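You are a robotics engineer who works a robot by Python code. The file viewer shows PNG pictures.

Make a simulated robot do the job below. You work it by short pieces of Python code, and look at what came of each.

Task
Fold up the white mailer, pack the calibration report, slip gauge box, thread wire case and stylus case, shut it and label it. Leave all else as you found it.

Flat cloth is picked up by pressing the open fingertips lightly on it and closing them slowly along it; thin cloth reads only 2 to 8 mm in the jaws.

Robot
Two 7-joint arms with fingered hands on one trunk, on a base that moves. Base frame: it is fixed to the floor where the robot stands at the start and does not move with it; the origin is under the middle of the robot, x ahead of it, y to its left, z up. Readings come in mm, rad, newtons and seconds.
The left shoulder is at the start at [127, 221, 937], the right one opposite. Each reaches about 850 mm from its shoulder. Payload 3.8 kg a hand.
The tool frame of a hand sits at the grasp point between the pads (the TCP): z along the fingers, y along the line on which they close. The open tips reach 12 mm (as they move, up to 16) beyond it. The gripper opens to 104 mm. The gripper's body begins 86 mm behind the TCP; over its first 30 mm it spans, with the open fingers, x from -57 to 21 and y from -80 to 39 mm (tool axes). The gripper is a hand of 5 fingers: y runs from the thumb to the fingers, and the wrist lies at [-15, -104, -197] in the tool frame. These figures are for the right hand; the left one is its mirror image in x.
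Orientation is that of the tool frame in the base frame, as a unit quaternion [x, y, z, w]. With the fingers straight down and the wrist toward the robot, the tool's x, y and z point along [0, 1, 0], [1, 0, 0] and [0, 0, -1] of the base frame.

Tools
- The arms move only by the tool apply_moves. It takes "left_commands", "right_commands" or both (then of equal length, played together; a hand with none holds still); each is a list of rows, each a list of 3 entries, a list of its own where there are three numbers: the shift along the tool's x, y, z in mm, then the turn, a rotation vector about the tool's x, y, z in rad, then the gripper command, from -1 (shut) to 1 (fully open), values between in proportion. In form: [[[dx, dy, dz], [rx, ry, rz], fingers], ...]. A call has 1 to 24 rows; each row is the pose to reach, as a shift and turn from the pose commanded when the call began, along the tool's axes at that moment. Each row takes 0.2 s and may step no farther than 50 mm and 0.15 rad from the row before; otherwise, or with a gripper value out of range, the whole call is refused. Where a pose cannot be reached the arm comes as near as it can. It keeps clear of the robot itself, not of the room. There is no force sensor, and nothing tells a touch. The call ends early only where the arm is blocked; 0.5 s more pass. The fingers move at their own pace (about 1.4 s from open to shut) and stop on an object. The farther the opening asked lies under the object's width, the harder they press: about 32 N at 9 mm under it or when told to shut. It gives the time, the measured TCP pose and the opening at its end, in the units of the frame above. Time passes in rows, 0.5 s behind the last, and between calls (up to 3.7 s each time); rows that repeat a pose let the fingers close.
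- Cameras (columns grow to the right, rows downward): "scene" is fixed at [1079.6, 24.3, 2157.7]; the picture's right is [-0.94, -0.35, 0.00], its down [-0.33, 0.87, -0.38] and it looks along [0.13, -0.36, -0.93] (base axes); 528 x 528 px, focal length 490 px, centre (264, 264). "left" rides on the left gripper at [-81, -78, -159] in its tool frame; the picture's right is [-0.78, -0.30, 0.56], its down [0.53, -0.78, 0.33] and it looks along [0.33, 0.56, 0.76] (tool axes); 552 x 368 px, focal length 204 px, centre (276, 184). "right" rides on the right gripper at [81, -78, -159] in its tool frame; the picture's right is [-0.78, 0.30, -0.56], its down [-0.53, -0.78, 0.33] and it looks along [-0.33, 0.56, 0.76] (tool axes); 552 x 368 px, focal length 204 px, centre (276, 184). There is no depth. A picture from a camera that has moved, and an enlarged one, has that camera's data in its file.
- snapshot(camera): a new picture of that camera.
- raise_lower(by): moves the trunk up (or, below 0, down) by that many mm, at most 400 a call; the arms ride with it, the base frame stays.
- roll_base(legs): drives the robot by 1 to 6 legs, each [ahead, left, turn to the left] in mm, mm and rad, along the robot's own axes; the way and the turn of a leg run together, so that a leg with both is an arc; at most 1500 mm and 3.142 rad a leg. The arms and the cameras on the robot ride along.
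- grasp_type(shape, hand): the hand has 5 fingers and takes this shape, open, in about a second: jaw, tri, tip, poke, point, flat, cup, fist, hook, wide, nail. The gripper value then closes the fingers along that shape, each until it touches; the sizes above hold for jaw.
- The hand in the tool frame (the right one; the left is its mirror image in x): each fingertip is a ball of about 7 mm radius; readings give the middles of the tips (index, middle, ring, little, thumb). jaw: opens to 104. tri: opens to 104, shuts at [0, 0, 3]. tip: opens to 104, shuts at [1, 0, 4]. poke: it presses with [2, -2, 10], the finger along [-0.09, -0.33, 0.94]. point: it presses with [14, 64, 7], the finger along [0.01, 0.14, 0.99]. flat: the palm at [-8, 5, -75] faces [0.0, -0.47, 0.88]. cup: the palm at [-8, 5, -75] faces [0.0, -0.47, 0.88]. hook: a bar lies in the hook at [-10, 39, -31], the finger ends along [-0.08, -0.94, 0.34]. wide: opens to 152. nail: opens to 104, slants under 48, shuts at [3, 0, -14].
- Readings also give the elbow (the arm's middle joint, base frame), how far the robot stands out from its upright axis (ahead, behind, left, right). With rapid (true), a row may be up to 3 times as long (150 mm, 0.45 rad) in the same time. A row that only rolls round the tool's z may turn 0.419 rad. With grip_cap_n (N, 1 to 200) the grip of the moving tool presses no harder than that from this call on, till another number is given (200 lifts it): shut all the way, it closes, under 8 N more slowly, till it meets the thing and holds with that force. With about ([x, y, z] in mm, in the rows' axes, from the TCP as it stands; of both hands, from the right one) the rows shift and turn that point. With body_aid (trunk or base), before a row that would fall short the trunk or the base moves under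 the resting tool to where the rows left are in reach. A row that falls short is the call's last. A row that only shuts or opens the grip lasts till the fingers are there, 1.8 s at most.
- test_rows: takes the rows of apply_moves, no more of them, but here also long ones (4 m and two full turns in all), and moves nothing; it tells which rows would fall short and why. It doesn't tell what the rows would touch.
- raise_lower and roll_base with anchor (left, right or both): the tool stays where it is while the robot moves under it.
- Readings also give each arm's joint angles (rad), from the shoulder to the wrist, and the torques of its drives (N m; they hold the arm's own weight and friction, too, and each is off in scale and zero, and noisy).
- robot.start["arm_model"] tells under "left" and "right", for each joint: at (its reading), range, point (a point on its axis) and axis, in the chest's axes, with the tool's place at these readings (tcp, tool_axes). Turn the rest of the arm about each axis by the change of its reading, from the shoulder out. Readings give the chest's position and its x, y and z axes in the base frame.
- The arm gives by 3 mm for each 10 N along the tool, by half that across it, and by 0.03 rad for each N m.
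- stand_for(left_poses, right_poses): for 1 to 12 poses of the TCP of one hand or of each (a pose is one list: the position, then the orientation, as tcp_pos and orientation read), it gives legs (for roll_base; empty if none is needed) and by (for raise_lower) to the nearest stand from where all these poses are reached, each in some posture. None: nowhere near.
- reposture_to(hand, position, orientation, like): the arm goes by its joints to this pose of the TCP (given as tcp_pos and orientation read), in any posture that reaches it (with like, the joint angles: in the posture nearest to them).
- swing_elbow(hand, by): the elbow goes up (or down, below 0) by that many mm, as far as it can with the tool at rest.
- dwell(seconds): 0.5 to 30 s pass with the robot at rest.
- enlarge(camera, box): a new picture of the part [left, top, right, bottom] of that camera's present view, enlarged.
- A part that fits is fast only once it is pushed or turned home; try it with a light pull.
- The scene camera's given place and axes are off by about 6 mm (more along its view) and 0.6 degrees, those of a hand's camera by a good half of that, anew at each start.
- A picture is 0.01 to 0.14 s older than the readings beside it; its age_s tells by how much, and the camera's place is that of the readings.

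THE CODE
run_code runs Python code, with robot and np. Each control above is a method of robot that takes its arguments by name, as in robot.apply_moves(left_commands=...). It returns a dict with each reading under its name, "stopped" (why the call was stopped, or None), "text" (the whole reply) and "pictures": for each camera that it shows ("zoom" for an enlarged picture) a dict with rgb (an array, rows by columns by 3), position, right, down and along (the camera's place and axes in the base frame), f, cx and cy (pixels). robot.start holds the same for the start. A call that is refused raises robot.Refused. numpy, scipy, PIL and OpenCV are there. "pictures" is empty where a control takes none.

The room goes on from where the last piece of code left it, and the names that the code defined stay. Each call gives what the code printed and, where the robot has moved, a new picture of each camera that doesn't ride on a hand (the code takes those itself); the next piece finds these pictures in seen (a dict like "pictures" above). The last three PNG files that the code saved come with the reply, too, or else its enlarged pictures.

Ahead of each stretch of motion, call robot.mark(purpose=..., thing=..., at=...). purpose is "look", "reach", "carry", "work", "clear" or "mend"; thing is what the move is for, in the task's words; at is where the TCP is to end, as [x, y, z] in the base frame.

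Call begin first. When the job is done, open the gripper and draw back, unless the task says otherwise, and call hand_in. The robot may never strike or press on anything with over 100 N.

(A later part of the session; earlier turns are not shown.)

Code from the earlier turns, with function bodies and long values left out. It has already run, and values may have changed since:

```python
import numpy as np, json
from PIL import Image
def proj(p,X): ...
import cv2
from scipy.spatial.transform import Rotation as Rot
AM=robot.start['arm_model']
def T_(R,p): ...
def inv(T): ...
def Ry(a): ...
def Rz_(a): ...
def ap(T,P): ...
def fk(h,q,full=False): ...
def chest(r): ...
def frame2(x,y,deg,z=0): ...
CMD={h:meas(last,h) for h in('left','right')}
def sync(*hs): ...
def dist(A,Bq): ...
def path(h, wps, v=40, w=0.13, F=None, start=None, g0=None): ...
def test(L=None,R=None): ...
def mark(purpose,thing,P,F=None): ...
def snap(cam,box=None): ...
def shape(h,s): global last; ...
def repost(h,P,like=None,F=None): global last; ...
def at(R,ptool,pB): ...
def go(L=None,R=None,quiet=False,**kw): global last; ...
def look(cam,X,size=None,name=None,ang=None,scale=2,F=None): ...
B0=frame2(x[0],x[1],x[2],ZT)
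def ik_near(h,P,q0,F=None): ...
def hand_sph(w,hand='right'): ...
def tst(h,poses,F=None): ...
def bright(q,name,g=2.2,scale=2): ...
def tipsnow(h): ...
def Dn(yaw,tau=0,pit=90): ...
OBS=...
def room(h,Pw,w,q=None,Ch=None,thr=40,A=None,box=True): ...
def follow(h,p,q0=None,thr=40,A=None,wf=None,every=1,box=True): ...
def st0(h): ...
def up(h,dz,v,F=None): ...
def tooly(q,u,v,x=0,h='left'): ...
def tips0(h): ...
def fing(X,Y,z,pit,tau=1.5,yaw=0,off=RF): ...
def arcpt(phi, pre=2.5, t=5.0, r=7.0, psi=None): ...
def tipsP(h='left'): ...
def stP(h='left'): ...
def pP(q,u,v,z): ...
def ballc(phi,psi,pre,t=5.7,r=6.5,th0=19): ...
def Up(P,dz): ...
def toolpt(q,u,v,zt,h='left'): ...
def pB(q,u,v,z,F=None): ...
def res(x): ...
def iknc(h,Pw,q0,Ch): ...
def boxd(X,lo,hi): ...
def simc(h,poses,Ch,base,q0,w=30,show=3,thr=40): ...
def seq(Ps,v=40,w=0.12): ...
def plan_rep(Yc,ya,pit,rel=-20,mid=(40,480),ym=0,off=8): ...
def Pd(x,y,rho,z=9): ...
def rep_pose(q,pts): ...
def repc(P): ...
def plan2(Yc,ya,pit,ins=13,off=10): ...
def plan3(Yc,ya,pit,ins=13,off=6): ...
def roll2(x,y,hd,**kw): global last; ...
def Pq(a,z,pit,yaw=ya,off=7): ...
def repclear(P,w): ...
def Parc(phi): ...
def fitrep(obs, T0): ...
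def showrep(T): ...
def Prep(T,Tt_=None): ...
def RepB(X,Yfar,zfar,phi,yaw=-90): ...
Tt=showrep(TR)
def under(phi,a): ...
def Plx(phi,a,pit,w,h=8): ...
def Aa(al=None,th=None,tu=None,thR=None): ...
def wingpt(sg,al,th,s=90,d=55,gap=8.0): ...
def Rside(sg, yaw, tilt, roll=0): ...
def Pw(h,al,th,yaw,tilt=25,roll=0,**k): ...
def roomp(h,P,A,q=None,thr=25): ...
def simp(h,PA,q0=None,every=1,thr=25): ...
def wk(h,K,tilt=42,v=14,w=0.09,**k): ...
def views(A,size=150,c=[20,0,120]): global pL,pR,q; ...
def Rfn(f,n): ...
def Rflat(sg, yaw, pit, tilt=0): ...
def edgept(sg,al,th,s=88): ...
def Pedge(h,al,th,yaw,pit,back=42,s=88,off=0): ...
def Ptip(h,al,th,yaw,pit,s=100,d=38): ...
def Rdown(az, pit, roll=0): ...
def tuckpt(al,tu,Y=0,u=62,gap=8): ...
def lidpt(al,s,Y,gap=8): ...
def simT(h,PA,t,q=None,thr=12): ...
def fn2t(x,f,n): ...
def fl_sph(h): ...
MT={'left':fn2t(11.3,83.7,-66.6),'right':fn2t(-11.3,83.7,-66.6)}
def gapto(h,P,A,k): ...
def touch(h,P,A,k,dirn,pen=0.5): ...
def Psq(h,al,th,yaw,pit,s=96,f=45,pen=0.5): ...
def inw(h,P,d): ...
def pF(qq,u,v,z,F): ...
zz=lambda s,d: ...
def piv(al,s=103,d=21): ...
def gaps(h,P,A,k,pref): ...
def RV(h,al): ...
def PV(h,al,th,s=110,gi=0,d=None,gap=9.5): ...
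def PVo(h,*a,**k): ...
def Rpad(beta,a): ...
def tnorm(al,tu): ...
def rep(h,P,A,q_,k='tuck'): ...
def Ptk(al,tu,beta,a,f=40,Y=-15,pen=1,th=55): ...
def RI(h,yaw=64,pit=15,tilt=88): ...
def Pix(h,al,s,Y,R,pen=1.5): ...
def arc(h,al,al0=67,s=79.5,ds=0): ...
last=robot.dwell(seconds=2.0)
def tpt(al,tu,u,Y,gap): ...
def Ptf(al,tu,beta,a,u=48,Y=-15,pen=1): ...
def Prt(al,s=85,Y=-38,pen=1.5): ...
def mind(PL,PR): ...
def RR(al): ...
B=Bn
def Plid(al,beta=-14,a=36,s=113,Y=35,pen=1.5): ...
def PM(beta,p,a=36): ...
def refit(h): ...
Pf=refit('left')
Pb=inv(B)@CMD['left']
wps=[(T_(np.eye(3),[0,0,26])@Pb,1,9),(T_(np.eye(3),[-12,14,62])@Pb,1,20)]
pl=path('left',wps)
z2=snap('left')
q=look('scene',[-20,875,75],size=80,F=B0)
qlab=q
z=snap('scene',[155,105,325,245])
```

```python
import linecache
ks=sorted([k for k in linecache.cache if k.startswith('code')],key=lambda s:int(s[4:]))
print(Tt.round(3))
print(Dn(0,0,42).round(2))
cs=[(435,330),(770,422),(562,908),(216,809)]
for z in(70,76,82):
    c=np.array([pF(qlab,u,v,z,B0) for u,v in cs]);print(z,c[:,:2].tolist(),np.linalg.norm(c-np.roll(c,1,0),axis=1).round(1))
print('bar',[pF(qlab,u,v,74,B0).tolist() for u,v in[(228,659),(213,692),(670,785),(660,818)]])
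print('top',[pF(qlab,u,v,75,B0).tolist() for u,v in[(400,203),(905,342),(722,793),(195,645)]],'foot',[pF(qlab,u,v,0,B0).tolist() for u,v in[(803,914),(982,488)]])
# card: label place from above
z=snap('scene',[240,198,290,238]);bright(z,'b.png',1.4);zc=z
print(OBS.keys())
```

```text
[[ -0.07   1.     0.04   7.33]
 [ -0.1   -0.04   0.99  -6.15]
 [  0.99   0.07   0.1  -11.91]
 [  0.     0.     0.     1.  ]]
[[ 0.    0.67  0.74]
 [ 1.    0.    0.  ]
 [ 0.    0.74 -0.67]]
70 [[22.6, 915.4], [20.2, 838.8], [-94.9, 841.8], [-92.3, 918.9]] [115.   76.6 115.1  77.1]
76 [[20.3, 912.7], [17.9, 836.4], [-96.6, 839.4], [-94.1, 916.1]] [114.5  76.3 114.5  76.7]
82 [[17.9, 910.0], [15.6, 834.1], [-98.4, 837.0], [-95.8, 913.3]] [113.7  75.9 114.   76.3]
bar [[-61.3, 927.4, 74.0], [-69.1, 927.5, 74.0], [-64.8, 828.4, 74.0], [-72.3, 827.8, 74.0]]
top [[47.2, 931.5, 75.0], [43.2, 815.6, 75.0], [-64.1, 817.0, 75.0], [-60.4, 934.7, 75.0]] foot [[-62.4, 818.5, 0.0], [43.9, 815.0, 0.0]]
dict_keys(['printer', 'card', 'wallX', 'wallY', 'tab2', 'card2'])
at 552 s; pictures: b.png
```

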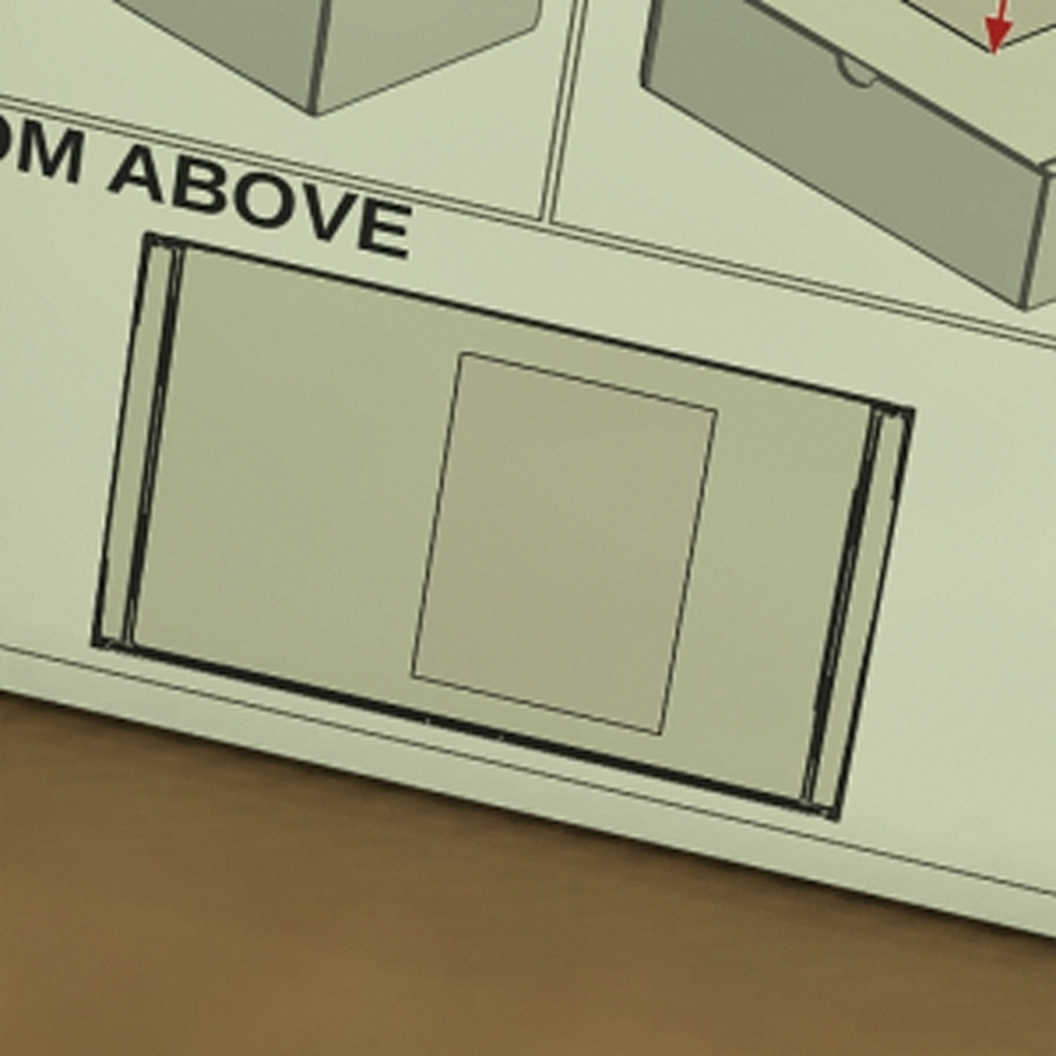

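```python
H=cv2.getPerspectiveTransform(np.float32([(146,233),(915,410),(838,820),(93,645)]),np.float32([(73.5,116),(73.5,-116),(-73.5,-116),(-73.5,116)]))
print(cv2.perspectiveTransform(np.float32([[(461,351),(717,410),(661,735),(412,675),(183,243),(872,402)]]),H).round(1))
print(np.array(AM['left']['range']).round(2).tolist())
Ch=chest(last);q0=np.array(last['left_joint angles'])
print('shoulder B0',ap(inv(B0)@Ch,fk('left',q0,True)[1][1]).round(0))
LB=frame2(-95.4,877.8,-1.6,76)
def Pg_(psi,pit,a=17,y=0,dz=0): return LB@T_(Dn(psi,0,pit),[a,y,dz])@T_(np.eye(3),[0,0,-3.5])
rng=np.random.default_rng(0);rg=np.array(AM['left']['range'])
for psi in(0,15,30,45):
  for pit in(26,32):
    P=Pg_(psi,pit);sol=[]
    for k in range(25):
        qq,e=ik_near('left',P,np.clip(q0+rng.normal(0,0.9,7)*(k>0),rg[:,0],rg[:,1]),F=B0)
        if e<1e-3: sol.append((min((qq-rg[:,0]).min(),(rg[:,1]-qq).min()),qq))
    sol=[s for s in sol if ap(inv(B0)@Ch,fk('left',s[1],True)[1][3])[2]>130]
    sol.sort(key=lambda s:np.abs(s[1]-q0).sum()-3*min(s[0],0.3))
    print(psi,pit,len(sol),tst('left',[(P,1)],F=B0)[:200])
    for m,qq in sol[:2]: print('    ',round(m,2),qq.round(2).tolist(),ap(inv(B0)@Ch,fk('left',qq,True)[1][3]).round(0),room('left',B0@P,40,qq,Ch,40,None,False))
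```

```text
[[[  58.2   18.5]
  [  58.2  -58.9]
  [ -58.1  -59. ]
  [ -57.6   18.3]
  [  73.   104.7]
  [  72.9 -103.2]]]
[[-1.15, 2.97], [-0.4, 2.57], [-2.57, 2.57], [0.03, 2.51], [-2.86, 2.86], [-2.01, 2.01], [-3.0, 3.0]]
shoulder B0 [-510.  396.  213.]
0 26 8 every row is in reach
     0.55 [1.48, 1.99, -2.01, 1.08, 1.21, 1.05, 0.74] [-499.  688.  232.] ['printer:th0 15', 'tab2:wristj -32']
     0.52 [1.65, 2.03, -2.04, 1.08, 1.06, 0.98, 0.78] [-512.  689.  217.] ['printer:th0 15', 'tab2:wristj -32']
0 32 9 every row is in reach
     0.52 [1.53, 2.05, -1.93, 1.12, 0.99, 0.89, 0.85] [-515.  688.  234.] ['printer:idx0 15', 'tab2:wristj -8']
     0.51 [1.57, 2.05, -1.94, 1.12, 0.95, 0.88, 0.86] [-518.  689.  230.] ['printer:idx0 15', 'tab2:wristj -8']
15 26 9 every row is in reach
     0.37 [1.81, 2.2, -1.99, 1.41, 1.3, 0.64, 0.32] [-561.  684.  201.] ['printer:th0 15', 'tab2:wristj -32']
     0.35 [1.87, 2.21, -2.0, 1.41, 1.24, 0.61, 0.34] [-565.  683.  193.] ['printer:th0 15', 'tab2:wristj -32']
15 32 11 every row is in reach
     0.36 [1.67, 2.2, -1.9, 1.45, 1.32, 0.55, 0.37] [-561.  684.  225.] ['printer:idx0 15', 'tab2:wristj -8']
     0.36 [1.7, 2.21, -1.9, 1.45, 1.29, 0.54, 0.38] [-563.  684.  221.] ['printer:idx0 15', 'tab2:wristj -8']
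30 26 5 every row is in reach
     0.27 [2.03, 2.29, -2.02, 1.62, 1.9, 0.52, -0.48] [-582.  676.  163.] ['printer:th0 13', 'tab2:wristj -32']
     0.29 [1.97, 2.27, -2.01, 1.62, 1.92, 0.56, -0.45] [-579.  678.  175.] ['printer:th0 13', 'tab2:wristj -32']
30 32 5 every row is in reach
     0.36 [1.56, 2.21, -1.84, 1.65, 2.13, 0.62, -0.38] [-560.  683.  243.] ['printer:idx0 15', 'tab2:wristj -8']
     0.39 [1.31, 2.18, -1.76, 1.65, 2.18, 0.73, -0.27] [-538.  681.  276.] ['printer:idx0 15', 'tab2:wristj -8']
45 26 10 every row is in reach
     0.41 [1.76, 2.15, -1.96, 1.73, 2.44, 0.93, -0.82] [-548.  687.  209.] ['printer:th0 11', 'tab2:wristj -32']
     0.29 [1.18, 2.07, -1.69, 1.73, 2.57, 1.09, -0.56] [-503.  682.  279.] ['printer:th0 11', 'tab2:wristj -32']
45 32 8 every row is in reach
     0.22 [1.36, 2.13, -1.72, 1.76, 2.64, 0.92, -0.73] [-529.  684.  266.] ['printer:th0 13', 'tab2:wristj -8']
     0.22 [1.34, 2.13, -1.71, 1.76, 2.64, 0.93, -0.72] [-527.  683.  269.] ['printer:th0 13', 'tab2:wristj -8']
at 552 s; pictures: scene
```

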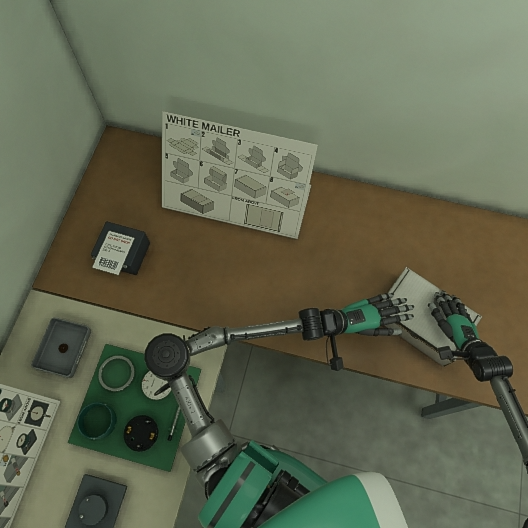

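```python
qt=look('scene',[-330,830,0],size=190,F=B0)
im=np.clip(np.asarray(qt['rgb']).astype(float)*1.3,0,255).astype(np.uint8);im=cv2.resize(im,None,fx=2,fy=2,interpolation=cv2.INTER_LANCZOS4)
for x in range(-600,1,100):
    for y in range(500,1101,100):
        u=proj(qt,ap(B0,[x,y,0]));c=(int(u[0]*2),int(u[1]*2));cv2.circle(im,c,3,(255,0,0),-1);cv2.putText(im,f'{x},{y}',(c[0]+4,c[1]-4),0,0.4,(255,0,0),1)
Image.fromarray(im).save('a.png')
```

```text
at 552 s; pictures: a.png
```

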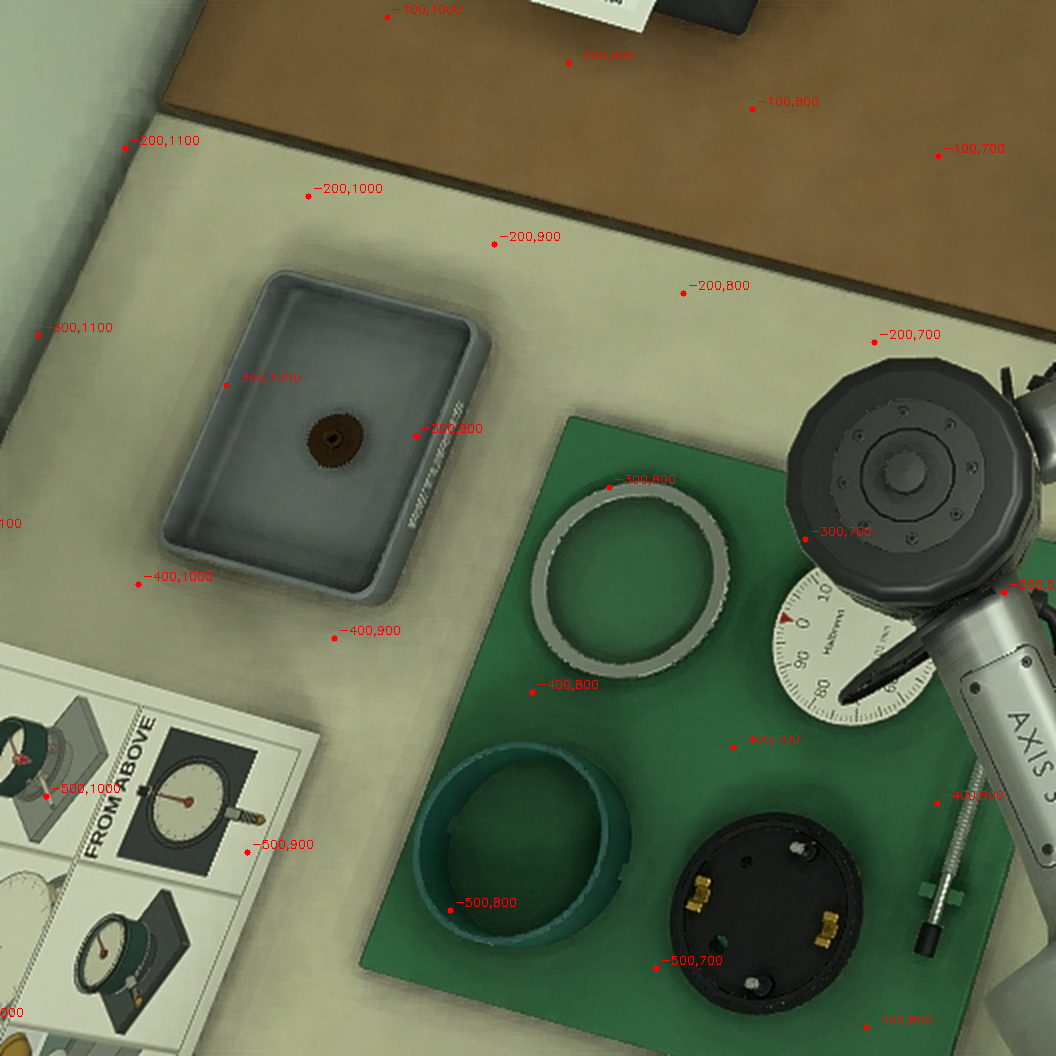

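```python
def boxd(lo,hi): return lambda X: np.linalg.norm(np.maximum(np.maximum(np.array(lo)-X,X-np.array(hi)),0),axis=1)
OBS_old=dict(OBS)
OBS['tab2']=boxd([-1120,515,-40],[-182,1092,12]);OBS['tray2']=boxd([-388,877,0],[-243,990,28]);OBS['cyl2']=boxd([-520,610,0],[-405,830,48]);OBS['spindle']=boxd([-480,560,0],[-290,620,35])
OBS['bar']=boxd([-72,827,70],[-60,928,76])
def HL(psi): return T_(Dn(psi,0,0),[0,0,0])@T_(np.eye(3),[0,0,-3.5])   # hand in the frame of the pinch point of an aligned label
def Pg_(psi,pit,a=17,y=0,dz=0,back=0): return LB@T_(Ry(pit),[a,y,dz])@HL(psi)@T_(np.eye(3),[0,0,-back])
print(Pg_(15,31).round(2))
Ch=chest(last);q0=np.array(last['left_joint angles'])
Ppre=Pg_(15,31,back=62)
qg,e=ik_near('left',Pg_(15,31),[1.67,2.2,-1.9,1.45,1.32,0.55,0.37],F=B0);print(qg.round(2),e,room('left',B0@Pg_(15,31),44,qg,Ch,45,None,False),room('left',B0@Pg_(15,31),2,qg,Ch,15,None,False))
qp,e=ik_near('left',Ppre,qg,F=B0);print(qp.round(2),e,room('left',B0@Ppre,44,qp,Ch,45,None,False))
Ash=Aa(93,89,90)
for s in np.linspace(0,1,11):
    qq=q0*(1-s)+qp*s;P=Ch@fk('left',qq);M=inv(B0)@P
    print(M[:3,3].round(0),'az',round(np.degrees(np.arctan2(M[1,2],M[0,2]))),'pit',round(np.degrees(-np.arcsin(M[2,2]))),qq.round(2).tolist(),room('left',P,70,qq,Ch,45,Ash))
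```

```text
[[ -0.19   0.51   0.83 -81.33]
 [  0.97  -0.01   0.24 876.5 ]
 [  0.13   0.86  -0.5   77.74]
 [  0.     0.     0.     1.  ]]
Traceback (most recent call last):
  File "code403", line 10, in <module>
    qg,e=ik_near('left',Pg_(15,31),[1.67,2.2,-1.9,1.45,1.32,0.55,0.37],F=B0);print(qg.round(2),e,room('left',B0@Pg_(15,31),44,qg,Ch,45,None,False),room('left',B0@Pg_(15,31),2,qg,Ch,15,None,False))
                                                                                                 ~~~~^^^^^^^^^^^^^^^^^^^^^^^^^^^^^^^^^^^^^^^^^^^^^
  File "code208", line 18, in room
    d=f(X0)-X[:,3];i=d.argmin()
      ~^^^^
  File "code215", line 5, in <lambda>
    OBS['card']=cardd;OBS['printer']=lambda X:boxd(X,(-11,875),-1.5,(56,62,38))
                                              ~~~~^^^^^^^^^^^^^^^^^^^^^^^^^^^^^
TypeError: boxd() takes 2 positional arguments but 4 were given
at 552 s; pictures: none, as the robot has not moved
```

```python
aabb=boxd
import ast
for k in ks:
    s=''.join(linecache.cache[k][2])
    if 'def boxd(' in s and k!='code403':
        for n in ast.parse(s).body:
            if isinstance(n,ast.FunctionDef) and n.name=='boxd': src=ast.get_source_segment(s,n);print(k,src)
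exec(src)
Ch=chest(last);q0=np.array(last['left_joint angles'])
Ppre=Pg_(15,31,back=62)
qg,e=ik_near('left',Pg_(15,31),[1.67,2.2,-1.9,1.45,1.32,0.55,0.37],F=B0);print(qg.round(2),e,room('left',B0@Pg_(15,31),44,qg,Ch,45,None,False),room('left',B0@Pg_(15,31),2,qg,Ch,15,None,False))
qp,e=ik_near('left',Ppre,qg,F=B0);print(qp.round(2),e,room('left',B0@Ppre,44,qp,Ch,45,None,False))
Ash=Aa(93,89,90)
for s in np.linspace(0,1,11):
    qq=q0*(1-s)+qp*s;P=Ch@fk('left',qq);M=inv(B0)@P
    print(M[:3,3].round(0),'az',round(np.degrees(np.arctan2(M[1,2],M[0,2]))),'pit',round(np.degrees(-np.arcsin(M[2,2]))),qq.round(2).tolist(),room('left',P,70,qq,Ch,45,Ash))
```

```text
code208 def boxd(X,c,yaw,h):  # signed-ish distance of points to a box standing on the bench (B0)
    p=(X-np.array([c[0],c[1],h[2]]))@Rz_(yaw);return np.linalg.norm(np.maximum(np.abs(p)-np.array(h),0),axis=1)
code267 def boxd(X,lo,hi):
    d=np.maximum(np.maximum(np.array(lo)-X,X-np.array(hi)),0);return np.linalg.norm(d,axis=-1)
Traceback (most recent call last):
  File "code404", line 11, in <module>
    qg,e=ik_near('left',Pg_(15,31),[1.67,2.2,-1.9,1.45,1.32,0.55,0.37],F=B0);print(qg.round(2),e,room('left',B0@Pg_(15,31),44,qg,Ch,45,None,False),room('left',B0@Pg_(15,31),2,qg,Ch,15,None,False))
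                                                                                                 ~~~~^^^^^^^^^^^^^^^^^^^^^^^^^^^^^^^^^^^^^^^^^^^^^
  File "code208", line 18, in room
    d=f(X0)-X[:,3];i=d.argmin()
      ~^^^^
  File "code215", line 5, in <lambda>
    OBS['card']=cardd;OBS['printer']=lambda X:boxd(X,(-11,875),-1.5,(56,62,38))
                                              ~~~~^^^^^^^^^^^^^^^^^^^^^^^^^^^^^
TypeError: boxd() takes 3 positional arguments but 4 were given
at 552 s; pictures: none, as the robot has not moved
```

```python
def boxd(X,c,yaw,h):
    p=(X-np.array([c[0],c[1],h[2]]))@Rz_(yaw);return np.linalg.norm(np.maximum(np.abs(p)-np.array(h),0),axis=1)
Ch=chest(last);q0=np.array(last['left_joint angles'])
Ppre=Pg_(15,31,back=62)
qg,e=ik_near('left',Pg_(15,31),[1.67,2.2,-1.9,1.45,1.32,0.55,0.37],F=B0);print(qg.round(2),e,room('left',B0@Pg_(15,31),44,qg,Ch,45,None,False),room('left',B0@Pg_(15,31),2,qg,Ch,15,None,False))
qp,e=ik_near('left',Ppre,qg,F=B0);print(qp.round(2),e,room('left',B0@Ppre,44,qp,Ch,45,None,False))
Ash=Aa(93,89,90)
for s in np.linspace(0,1,11):
    qq=q0*(1-s)+qp*s;P=Ch@fk('left',qq);M=inv(B0)@P
    print(M[:3,3].round(0),'az',round(np.degrees(np.arctan2(M[1,2],M[0,2]))),'pit',round(np.degrees(-np.arcsin(M[2,2]))),qq.round(2).tolist(),room('left',P,70,qq,Ch,45,Ash))
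```

```text
[ 1.66  2.18 -1.92  1.41  1.25  0.63  0.31] 1.2846249754884262e-05 ['printer:idx0 16', 'tab2:wristj 24', 'tray2:wristj 16', 'cyl2:fore 42', 'bar:idx0 16'] ['printer:idx0 0', 'bar:idx0 -2']
[ 1.59  2.39 -1.84  1.61  1.22  0.61  0.33] 1.7250313102006327e-05 ['cyl2:wristj 35']
[-76. 145.  87.] az -71 pit 64 [2.11, 1.22, -1.89, 2.04, 1.5, -0.42, 0.28] ['front:ring0 10', 'lid:ring0 18', 'tuck:ring0 19', 'wingL:ring0 25', 'sideL:lit0 20', 'inL:ring0 16']
[-32. 194.  84.] az -65 pit 59 [2.06, 1.34, -1.88, 1.99, 1.47, -0.31, 0.28] ['front:idx0 19', 'lid:idx0 29', 'tuck:idx0 35', 'wingL:idx0 33', 'sideL:idx0 16', 'inL:idx0 24']
[  4. 255.  78.] az -58 pit 55 [2.01, 1.46, -1.88, 1.95, 1.44, -0.21, 0.29] []
[ 31. 325.  71.] az -50 pit 51 [1.96, 1.57, -1.87, 1.91, 1.41, -0.11, 0.29] []
[ 46. 402.  63.] az -41 pit 48 [1.9, 1.69, -1.87, 1.87, 1.39, -0.0, 0.3] []
[ 48. 485.  57.] az -31 pit 45 [1.85, 1.81, -1.86, 1.83, 1.36, 0.1, 0.3] []
[ 36. 569.  55.] az -22 pit 42 [1.8, 1.92, -1.86, 1.78, 1.33, 0.2, 0.31] []
[ 11. 652.  57.] az -12 pit 40 [1.74, 2.04, -1.85, 1.74, 1.3, 0.3, 0.32] ['tab2:wristj 38']
[-27. 730.  67.] az -2 pit 37 [1.69, 2.15, -1.85, 1.7, 1.27, 0.41, 0.32] ['printer:lit0 42', 'tab2:wristj 36']
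[-75. 801.  84.] az 7 pit 33 [1.64, 2.27, -1.84, 1.66, 1.25, 0.51, 0.33] ['printer:th0 22', 'tab2:wristj 42', 'bar:th0 34']
[-133.  862.  109.] az 16 pit 30 [1.59, 2.39, -1.84, 1.61, 1.22, 0.61, 0.33] ['cyl2:wristj 35']
at 552 s; pictures: none, as the robot has not moved
```

```python
def LabB(dl,X=57,Y=-20,z=85,yaw=0): return at(Rz_(yaw)@Ry(dl),[114.3,0,0],[X,Y,z])
HinL=T_(np.eye(3),[17,0,0])@HL(15)
def mind2(PL,w,PR,qL=None):
    a,Na=hand_sph(w,'left');b,Nb=fl_sph('right');A=ap(PL,a[:,:3]);Bq=ap(PR,b[:,:3]);D_=np.linalg.norm(A[:,None]-Bq[None],axis=2)-a[:,3,None]-b[None,:,3];i,j=np.unravel_index(D_.argmin(),D_.shape);return round(D_.min()),Na[i],Nb[j]
def labgap(Lb,PR):
    b,Nb=fl_sph('right');X=ap(inv(Lb)@PR,b[:,:3]);d=aabb([0,-38,0],[114.3,38,0])(X)-b[:,3];o=d.argsort();seen_={}
    for i in o: seen_.setdefault(Nb[i][:2],round(d[i],1))
    return {k:v for k,v in seen_.items() if v<20}
PR0=inv(B)@CMD['right'];f=PR0[:3,:3]@(MT['right']-np.array([-10.5,28,-76]));print('az',np.degrees(np.arctan2(f[1],f[0])),'pit',np.degrees(np.arcsin(-f[2]/np.linalg.norm(f))))
for dl in(18,22):
    Lb=LabB(dl);P=Lb@HinL;qq,e=ik_near('left',P,[1.9,1.0,-1.8,1.9,1.4,1.0,0.3]);print(dl,P[:3,3].round(0),qq.round(2),e,ap(inv(B)@Ch,fk('left',qq,True)[1][3]).round(0),room('left',B@P,2,qq,Ch,25,Ash),tst('left',[(P,0)]))
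    for az,pit,roll in((36,28,-15),(50,30,-15),(65,30,-20),(80,30,-25),(65,40,-20)):
        PR=at(Rdown(az,pit,roll),MT['right'],[51,-16,85+2+7]);qr,er=ik_near('right',PR,last['right_joint angles'])
        print('   ',az,pit,roll,mind2(P,2,PR),labgap(Lb,PR),qr.round(2).tolist(),round(er,4),ap(PR,last['right_fingertips']).round(0).tolist())
```

```text
az 39.7214782016801 pit 32.18212286363116
18 [-39. -21. 116.] [ 1.62  0.38 -1.75  1.73  2.58  1.64 -1.45] 2.610627655103644e-05 [-355.  247.  153.] ['front:th1 12', 'lid:th0 15', 'tuck:th1 20'] every row is in reach
    36 28 -15 (-1, 'idx1', 'thP') {'ri': np.float64(-1.4), 'mi': np.float64(-0.3), 'ix': np.float64(3.5), 'li': np.float64(9.9), 'th': np.float64(15.7)} [2.3, 0.4, -2.15, 1.35, 2.11, -0.67, 0.37] 0.0 [[33.0, -1.0, 104.0], [51.0, -14.0, 95.0], [57.0, -40.0, 98.0], [49.0, -70.0, 102.0], [-13.0, -1.0, 134.0]]
    50 30 -15 (6, 'idx0', 'thD') {'mi': np.float64(-0.3), 'ri': np.float64(0.7), 'ix': np.float64(2.8), 'li': np.float64(13.0), 'th': np.float64(16.8)} [2.15, 0.41, -1.96, 1.12, 2.24, -0.91, -0.1] 0.0 [[30.0, -6.0, 105.0], [50.0, -15.0, 95.0], [63.0, -38.0, 98.0], [62.0, -68.0, 103.0], [-14.0, -16.0, 135.0]]
    65 30 -20 (11, 'idx0', 'thD*') {'mi': np.float64(-0.3), 'ri': np.float64(1.9), 'ix': np.float64(4.1), 'li': np.float64(14.6)} [2.0, 0.27, -1.81, 0.7, 2.37, -1.22, -0.51] 0.0 [[29.0, -11.0, 106.0], [50.0, -15.0, 95.0], [67.0, -35.0, 96.0], [73.0, -65.0, 100.0], [-10.0, -31.0, 139.0]]
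    80 30 -25 (24, 'idx0', 'thD*') {'mi': np.float64(-0.3), 'ri': np.float64(4.2), 'ix': np.float64(5.8)} [1.92, 0.0, -1.75, 0.11, 2.44, -1.58, -0.87] 0.1022 [[29.0, -16.0, 108.0], [50.0, -15.0, 95.0], [71.0, -31.0, 94.0], [84.0, -59.0, 97.0], [-2.0, -45.0, 143.0]]
    65 40 -20 (18, 'idx0', 'thD*') {'mi': np.float64(-0.3), 'ri': np.float64(3.4), 'ix': np.float64(5.1), 'li': np.float64(18.7)} [2.01, -0.01, -1.88, 0.25, 2.36, -1.49, -0.56] 0.0099 [[30.0, -9.0, 107.0], [50.0, -15.0, 95.0], [67.0, -34.0, 98.0], [74.0, -64.0, 106.0], [-6.0, -24.0, 145.0]]
22 [-36. -21. 123.] [ 1.68  0.39 -1.75  1.76  2.71  1.63 -1.47] 3.2667149409040776e-07 [-353.  249.  171.] ['front:th1 21', 'lid:th0 22'] every row is in reach
    36 28 -15 (-9, 'idx1', 'thP') {'ri': np.float64(-1.8), 'mi': np.float64(-0.9), 'ix': np.float64(1.4), 'li': np.float64(9.4), 'th': np.float64(10.0)} [2.3, 0.4, -2.15, 1.35, 2.11, -0.67, 0.37] 0.0 [[33.0, -1.0, 104.0], [51.0, -14.0, 95.0], [57.0, -40.0, 98.0], [49.0, -70.0, 102.0], [-13.0, -1.0, 134.0]]
    50 30 -15 (-1, 'idx0', 'thM') {'mi': np.float64(-0.9), 'ix': np.float64(0.6), 'ri': np.float64(0.7), 'th': np.float64(11.0), 'li': np.float64(12.9)} [2.15, 0.41, -1.96, 1.12, 2.24, -0.91, -0.1] 0.0 [[30.0, -6.0, 105.0], [50.0, -15.0, 95.0], [63.0, -38.0, 98.0], [62.0, -68.0, 103.0], [-14.0, -16.0, 135.0]]
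    65 30 -20 (6, 'idx0', 'thD*') {'mi': np.float64(-0.9), 'ix': np.float64(1.8), 'ri': np.float64(1.9), 'li': np.float64(14.6), 'th': np.float64(16.0)} [2.0, 0.27, -1.81, 0.7, 2.37, -1.22, -0.51] 0.0 [[29.0, -11.0, 106.0], [50.0, -15.0, 95.0], [67.0, -35.0, 96.0], [73.0, -65.0, 100.0], [-10.0, -31.0, 139.0]]
    80 30 -25 (19, 'idx0', 'thD*') {'mi': np.float64(-0.9), 'ix': np.float64(3.5), 'ri': np.float64(4.2)} [1.92, 0.0, -1.75, 0.11, 2.44, -1.58, -0.87] 0.1022 [[29.0, -16.0, 108.0], [50.0, -15.0, 95.0], [71.0, -31.0, 94.0], [84.0, -59.0, 97.0], [-2.0, -45.0, 143.0]]
    65 40 -20 (12, 'idx0', 'thD*') {'mi': np.float64(-0.9), 'ix': np.float64(2.8), 'ri': np.float64(3.4), 'li': np.float64(18.7)} [2.01, -0.01, -1.88, 0.25, 2.36, -1.49, -0.56] 0.0099 [[30.0, -9.0, 107.0], [50.0, -15.0, 95.0], [67.0, -34.0, 98.0], [74.0, -64.0, 106.0], [-6.0, -24.0, 145.0]]
at 552 s; pictures: scene
```

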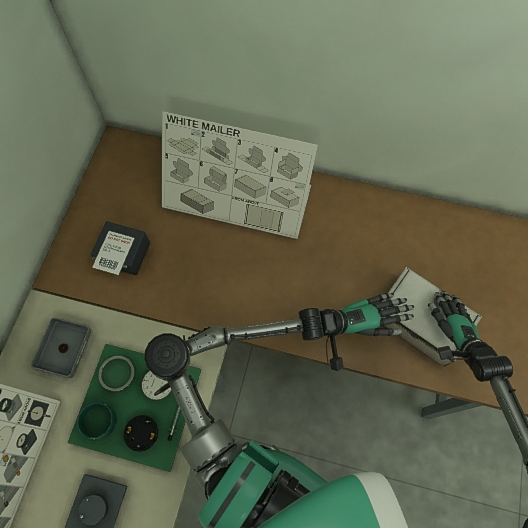

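```python
PSI,PIT=12,33
HinL=T_(np.eye(3),[17,0,0])@HL(PSI)
Pgl=Pg_(PSI,PIT);Ppre=Pg_(PSI,PIT,back=62)
qg,e=ik_near('left',Pgl,[1.67,2.2,-1.9,1.45,1.32,0.55,0.37],F=B0);print(qg.round(2),e,room('left',B0@Pgl,44,qg,Ch,45,None,False))
qp,e=ik_near('left',Ppre,qg,F=B0)
Lb=LabB(19);P=Lb@HinL
for az,pit,roll in((50,32,-18),(60,32,-20)):
    PR=at(Rdown(az,pit,roll),MT['right'],[50,-44,94]);qr,er=ik_near('right',PR,last['right_joint angles']);print(az,mind2(P,2,PR),mind2(P,30,PR),labgap(Lb,PR),qr.round(2).tolist(),er)
RRl=Rdown(56,32,-20)
PRh=at(RRl,MT['right'],[48,-85,150])
PRn=inv(B)@CMD['right']
pr=path('right',[(Up(PRn,14),1,7),(T_(np.eye(3),[0,-6,36])@PRn,1,14),(PRh,1,25)])
# left: orientation and ground track from the joint path, lifted and pulled in
ss=np.linspace(0,1,11);wp=[]
for s in ss[1:]:
    qq=q0*(1-s)+qp*s;M=inv(B0)@Ch@fk('left',qq)
    z=87*(1-s)+Ppre[2,3]*s+62*np.sin(np.pi*s)**0.7 if s<1 else Ppre[2,3]
    M[2,3]=z;M[0,3]-=85*np.sin(np.pi*s);wp.append((M,1))
wp[-1]=(Ppre,1)
pl=path('left',wp,v=44,w=0.13,F=B0)
qq=q0
for P,g in pl:
    qq,e=ik_near('left',P,qq,F=np.eye(4));print((inv(B0)@P)[:3,3].round(0),qq.round(2).tolist(),round(e,4),roomp('left',inv(B)@P,Ash,qq,thr=45))
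qq=last['right_joint angles']
for P,g in pr:
    qq,e=ik_near('right',P,qq,F=np.eye(4));print(ap(inv(B)@P,MT['right']).round(0),qq.round(2).tolist(),round(e,4))
print([round(mind(a[0],b[0])) for a,b in zip(pl,pr)])
test(pl,pr)
```

```text
[ 1.58  2.16 -1.88  1.37  1.18  0.65  0.46] 5.882829429091627e-07 ['printer:idx0 16', 'tab2:wristj 33', 'tray2:wristj 20', 'bar:idx0 16']
50 (12, 'idx0', 'thD*') (5, 'idx0', 'thD*') {'mi': np.float64(-0.8), 'ix': np.float64(3.4), 'ri': np.float64(3.8), 'th': np.float64(19.2)} [2.15, 0.45, -1.96, 1.11, 2.27, -0.97, -0.11] 4.0814908844222275e-06
60 (20, 'idx0', 'thD*') (14, 'idx0', 'thD*') {'mi': np.float64(-0.8), 'ri': np.float64(3.2), 'ix': np.float64(3.6)} [2.06, 0.38, -1.87, 0.87, 2.35, -1.16, -0.38] 4.108861851474703e-06
[-63. 179. 107.] [2.14, 1.34, -1.88, 2.08, 1.44, -0.41, 0.36] 0.0 []
[-52. 216. 123.] [2.16, 1.46, -1.87, 2.12, 1.39, -0.4, 0.42] 0.0001 []
[-43. 256. 134.] [2.17, 1.58, -1.86, 2.15, 1.36, -0.4, 0.46] 0.0001 []
[-38. 297. 142.] [2.18, 1.7, -1.85, 2.17, 1.35, -0.4, 0.45] 0.0001 []
[-34. 339. 149.] [2.19, 1.81, -1.83, 2.19, 1.36, -0.4, 0.42] 0.0001 []
[-33. 381. 153.] [2.2, 1.92, -1.81, 2.19, 1.39, -0.4, 0.36] 0.0001 []
[-32. 423. 157.] [2.2, 2.01, -1.79, 2.18, 1.43, -0.4, 0.29] 0.0001 []
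[-34. 465. 160.] [2.2, 2.1, -1.78, 2.17, 1.49, -0.39, 0.2] 0.0001 ['cyl2:elbow 42']
[-36. 507. 161.] [2.21, 2.17, -1.76, 2.14, 1.55, -0.39, 0.1] 0.0001 ['cyl2:elbow 36']
[-41. 549. 161.] [2.22, 2.24, -1.76, 2.1, 1.62, -0.39, -0.01] 0.0001 ['cyl2:elbow 32']
[-46. 591. 160.] [2.26, 2.3, -1.75, 2.06, 1.69, -0.39, -0.14] 0.0001 ['cyl2:elbow 28']
[-53. 632. 158.] [2.3, 2.35, -1.76, 2.01, 1.75, -0.41, -0.27] 0.0 ['tab2:elbow 38', 'cyl2:elbow 23']
[-61. 674. 156.] [2.35, 2.4, -1.76, 1.95, 1.8, -0.43, -0.4] 0.0 ['tab2:elbow 24', 'cyl2:elbow 17']
[-72. 714. 151.] [2.42, 2.44, -1.75, 1.88, 1.84, -0.46, -0.53] 0.0001 ['tab2:elbow 9', 'cyl2:elbow 10']
[-84. 754. 146.] [2.49, 2.47, -1.75, 1.81, 1.88, -0.5, -0.67] 0.0001 ['tab2:elbow -6', 'cyl2:elbow 3']
[-98. 794. 138.] [2.56, 2.5, -1.73, 1.74, 1.92, -0.54, -0.83] 0.0001 ['tab2:elbow -21', 'cyl2:elbow -5', 'spindle:elbow 38']
[-114.  830.  126.] [2.64, 2.53, -1.71, 1.65, 1.95, -0.59, -1.0] 0.0 ['tab2:elbow -37', 'cyl2:fore -17', 'spindle:elbow 29']
[-132.  865.  111.] [2.72, 2.56, -1.68, 1.56, 1.98, -0.65, -1.17] 0.0 ['tab2:elbow -52', 'card2:wristj 45', 'cyl2:fore -33', 'spindle:elbow 20']
[62.  0. 94.] [2.24, 0.39, -2.12, 1.32, 2.11, -0.6, 0.35] 0.0
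[ 62.   0. 100.] [2.25, 0.39, -2.11, 1.31, 2.12, -0.61, 0.35] 0.0
[ 62.  -2. 112.] [2.27, 0.4, -2.1, 1.31, 2.13, -0.64, 0.34] 0.0
[ 61.  -7. 124.] [2.28, 0.41, -2.09, 1.31, 2.14, -0.67, 0.32] 0.0
[ 60. -22. 129.] [2.25, 0.45, -2.03, 1.26, 2.2, -0.77, 0.17] 0.0001
[ 57. -37. 134.] [2.23, 0.47, -1.98, 1.2, 2.25, -0.87, 0.04] 0.0001
[ 55. -53. 140.] [2.21, 0.49, -1.94, 1.13, 2.29, -0.98, -0.08] 0.0001
[ 52. -69. 145.] [2.19, 0.49, -1.91, 1.04, 2.33, -1.09, -0.19] 0.0001
[ 48. -85. 150.] [2.18, 0.47, -1.89, 0.94, 2.36, -1.21, -0.3] 0.0001
[93, 137, 185, 235, 299, 357, 415, 473, 531]
18 rows: every row is in reach
left fingertips at the last pose, as now bent (base frame): [[1611.0, -276.0, 1056.0], [1634.0, -280.0, 1064.0], [1654.0, -266.0, 1063.0], [1671.0, -239.0, 1053.0], [1576.0, -244.0, 1032.0]]
right fingertips at the last pose, as now bent (base frame): [[709.0, -477.0, 1011.0], [697.0, -495.0, 1000.0], [671.0, -502.0, 1001.0], [640.0, -493.0, 1006.0], [709.0, -434.0, 1045.0]]
at 552 s; pictures: scene
```

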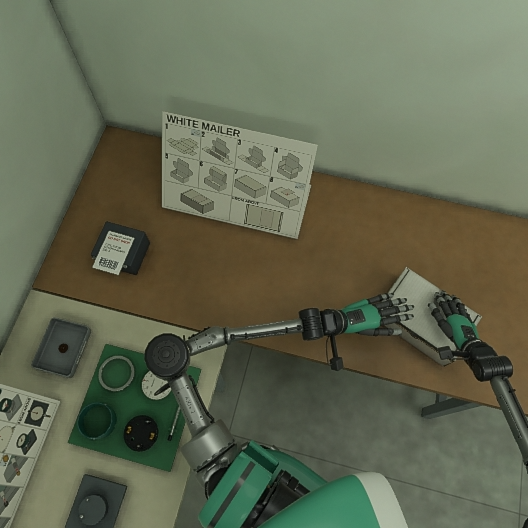

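```python
pl1=pl[:5]
qq=q0
for P,g in pl1: qq,e=ik_near('left',P,qq,F=np.eye(4))
q1=qq
Ppre=Up(Pg_(PSI,PIT,back=66),6)
qp,e=ik_near('left',Ppre,[1.45,2.35,-1.76,1.6,1.22,0.61,0.4],F=B0);print(qp.round(2),e)
for s in np.linspace(0,1,11):
    qq=q1*(1-s)+qp*s;P=Ch@fk('left',qq);M=inv(B0)@P
    print(M[:3,3].round(0),'elb',ap(inv(B0)@Ch,fk('left',qq,True)[1][3]).round(0),roomp('left',inv(B)@P,Ash,qq,thr=70))
print(room('left',B0@Ppre,104,qp,Ch,60,None,False))
```

```text
[ 1.43  2.37 -1.78  1.58  1.2   0.67  0.48] 1.1228439336722286e-05
[-34. 339. 149.] elb [-442.  680.  190.] []
[-13. 383. 134.] elb [-459.  684.  189.] ['cyl2:elbow 69']
[  1. 434. 118.] elb [-476.  686.  189.] ['cyl2:elbow 69']
[  8. 489. 102.] elb [-494.  688.  193.] []
[  8. 546.  88.] elb [-511.  689.  198.] []
[ -1. 606.  78.] elb [-529.  688.  207.] ['tab2:wristj 66']
[-16. 664.  73.] elb [-545.  687.  217.] ['tab2:wristj 55']
[-39. 721.  74.] elb [-560.  684.  230.] ['printer:palm 61', 'tab2:wristj 50', 'bar:palm 68']
[-68. 775.  81.] elb [-574.  680.  244.] ['printer:liP 70', 'tab2:wristj 51', 'cyl2:fore 67', 'bar:liP 68']
[-100.  823.   97.] elb [-587.  675.  261.] ['tab2:wristj 59', 'tray2:wristj 62', 'cyl2:wristj 60']
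[-136.  864.  119.] elb [-598.  668.  278.] ['card2:wristj 42', 'tray2:wristj 63', 'cyl2:wristj 51']
['tab2:th0 48', 'card2:wristj 42', 'cyl2:wristj 51']
at 552 s; pictures: none, as the robot has not moved
```

```python
pr=path('right',[(Up(PRn,14),1,7),(T_(np.eye(3),[0,-6,36])@PRn,1,18),(PRh,1,32)])
n=len(pr);P5=pl[4][0];plx=path('left',[(inv(B)@pl[1][0],1),(inv(B)@P5,1)],v=206/n*1.02,w=0.2)
print(n,len(plx))
mark('clear','mailer lid',PRh)
ok=go(plx,pr)
if ok:
    mark('reach','label',Pgl,F=B0)
    repost('left',Ppre,like=qp,F=B0)
    print('elbow',ap(inv(B0),last['left_elbow']))
    shape('left','jaw')
l1=snap('left');bright(l1,'a.png',1.3)
s=look('scene',[-60,870,75],size=110,F=B0);bright(s,'b.png',1.3)
qb=look('scene',[0,0,85],size=125);bright(qb,'c.png',1.5)
```

```text
7 8
left tcpB [-164.77  286.1   149.5 ] lag [ 1.87 -0.25  0.67] rot [ 0.1   4.17 -1.73] w 96.0 q [2.13, 1.8, -1.78, 2.18, 1.36, -0.39, 0.43] elb [-673.96  443.18  199.2 ]
   tipsB [[-104.1, 278.6, 228.5], [-88.8, 297.5, 225.5], [-92.9, 320.8, 220.1], [-113.4, 346.2, 212.1], [-153.4, 259.4, 228.3]] 
   tipsT [[-11.1, 96.2, -24.7], [10.7, 105.8, -19.1], [-39.5, 57.4, -46.9]] tau [6.04, -2.97, 8.6, -1.33, -0.02, 0.82, -0.01]
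right tcpB [ -37.5 -152.1  145.3] lag [-0.75 -1.16  0.74] rot [ 4.3  -2.96 -0.41] w 0.2 q [2.18, 0.48, -1.9, 0.96, 2.36, -1.2, -0.3] elb [-349.35 -389.9   303.  ]
   tipsB [[26.6, -77.7, 163.6], [48.0, -85.6, 151.6], [57.0, -105.5, 149.6], [61.8, -138.1, 158.3], [-14.5, -90.6, 197.6]] 
   tipsT [[12.1, 96.1, -24.5], [-11.3, 106.0, -20.0], [41.1, 55.6, -47.6]] tau [16.04, -0.48, 7.29, -1.97, 0.5, 0.71, -0.02]
None []
left tcpB [-464.02  732.32  118.1 ] lag [ 0.92  1.08 -0.93] rot [ 0.69 -1.03 -2.71] w 96.0 q [1.45, 2.37, -1.79, 1.57, 1.18, 0.66, 0.49] elb [-815.98  371.64  275.4 ]
   tipsB [[-426.6, 729.6, 210.7], [-429.1, 752.8, 218.3], [-447.8, 768.2, 217.2], [-479.1, 776.1, 207.8], [-446.9, 687.0, 186.7]] 
   tipsT [[-11.1, 96.2, -24.7], [10.7, 105.8, -19.1], [-39.5, 57.4, -46.9]] tau [-4.49, 4.62, 8.09, -3.79, 0.4, 0.7, 0.07]
elbow [-599.08  669.75  275.4 ]
left jaw 100.0 [[-6.1, 58.4, 3.2], [11.2, 61.0, 4.4], [27.7, 65.9, -2.0], [44.1, 59.2, -19.9], [-9.3, -52.7, 3.9]]
at 558 s; pictures: scene, a.png, b.png, c.png
```

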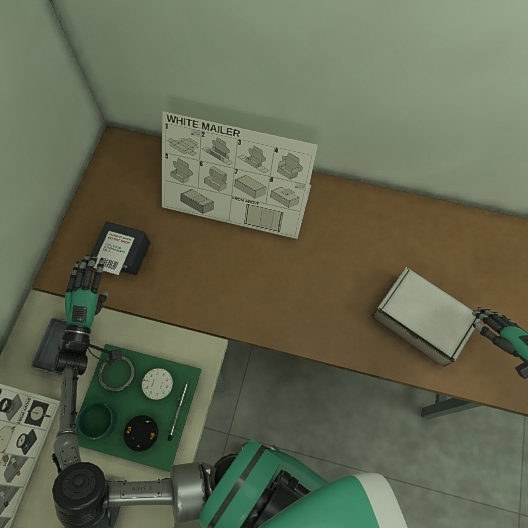

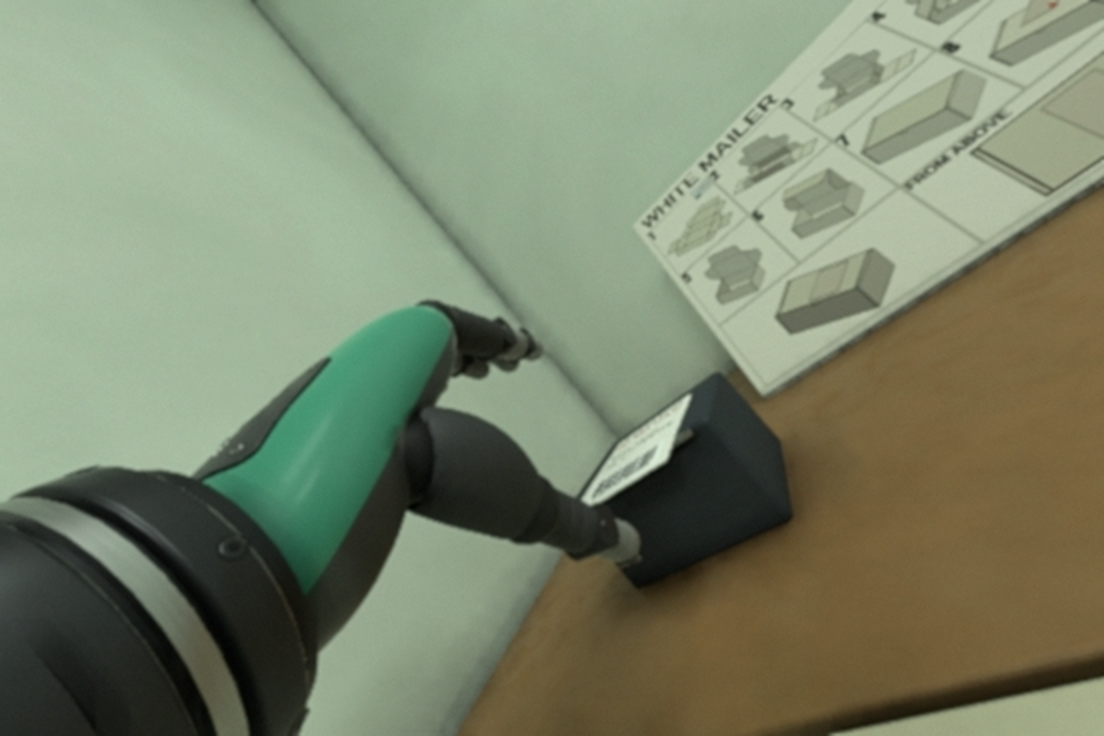

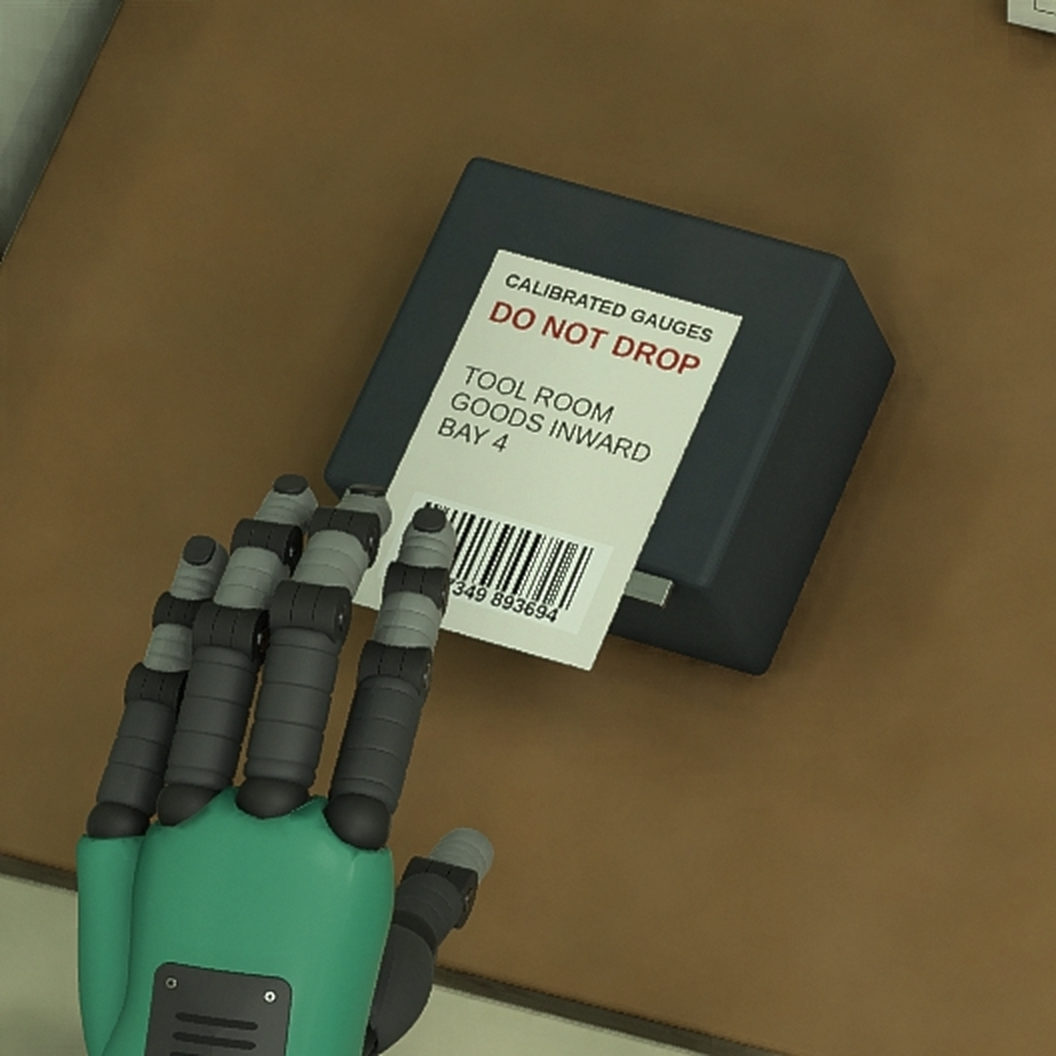

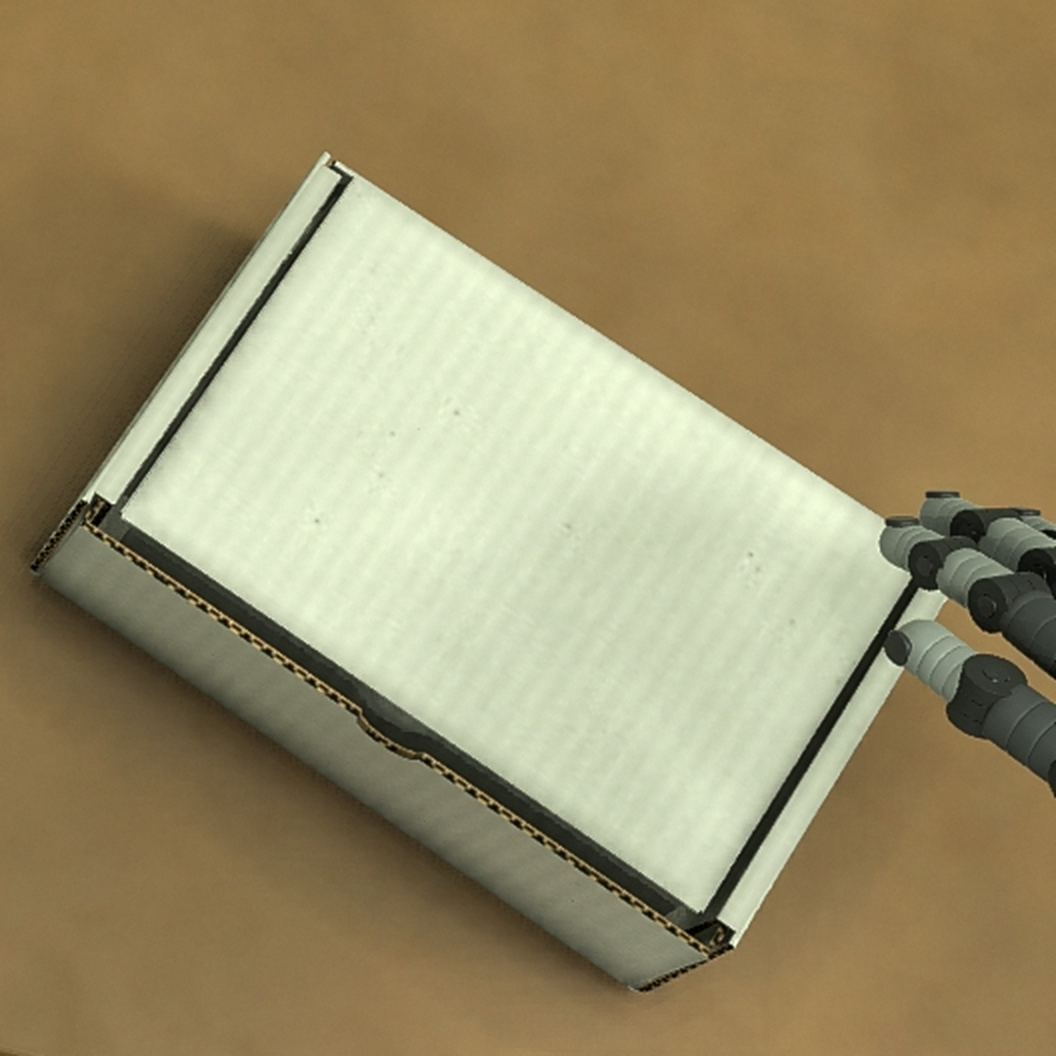

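```python
l2=snap('left',[275,180,395,260]);bright(l2,'a.png',1.5)
r1=snap('right');bright(r1,'b.png',1.3)
print(tipsnow('left').round(1))
```

```text
[[ -5.7  58.8   3.2]
 [ 10.6  61.8   3.8]
 [ 27.9  66.2  -2.4]
 [ 43.8  57.5 -20.2]
 [ -9.1 -53.3   4.4]]
at 558 s; pictures: scene, a.png, b.png
```

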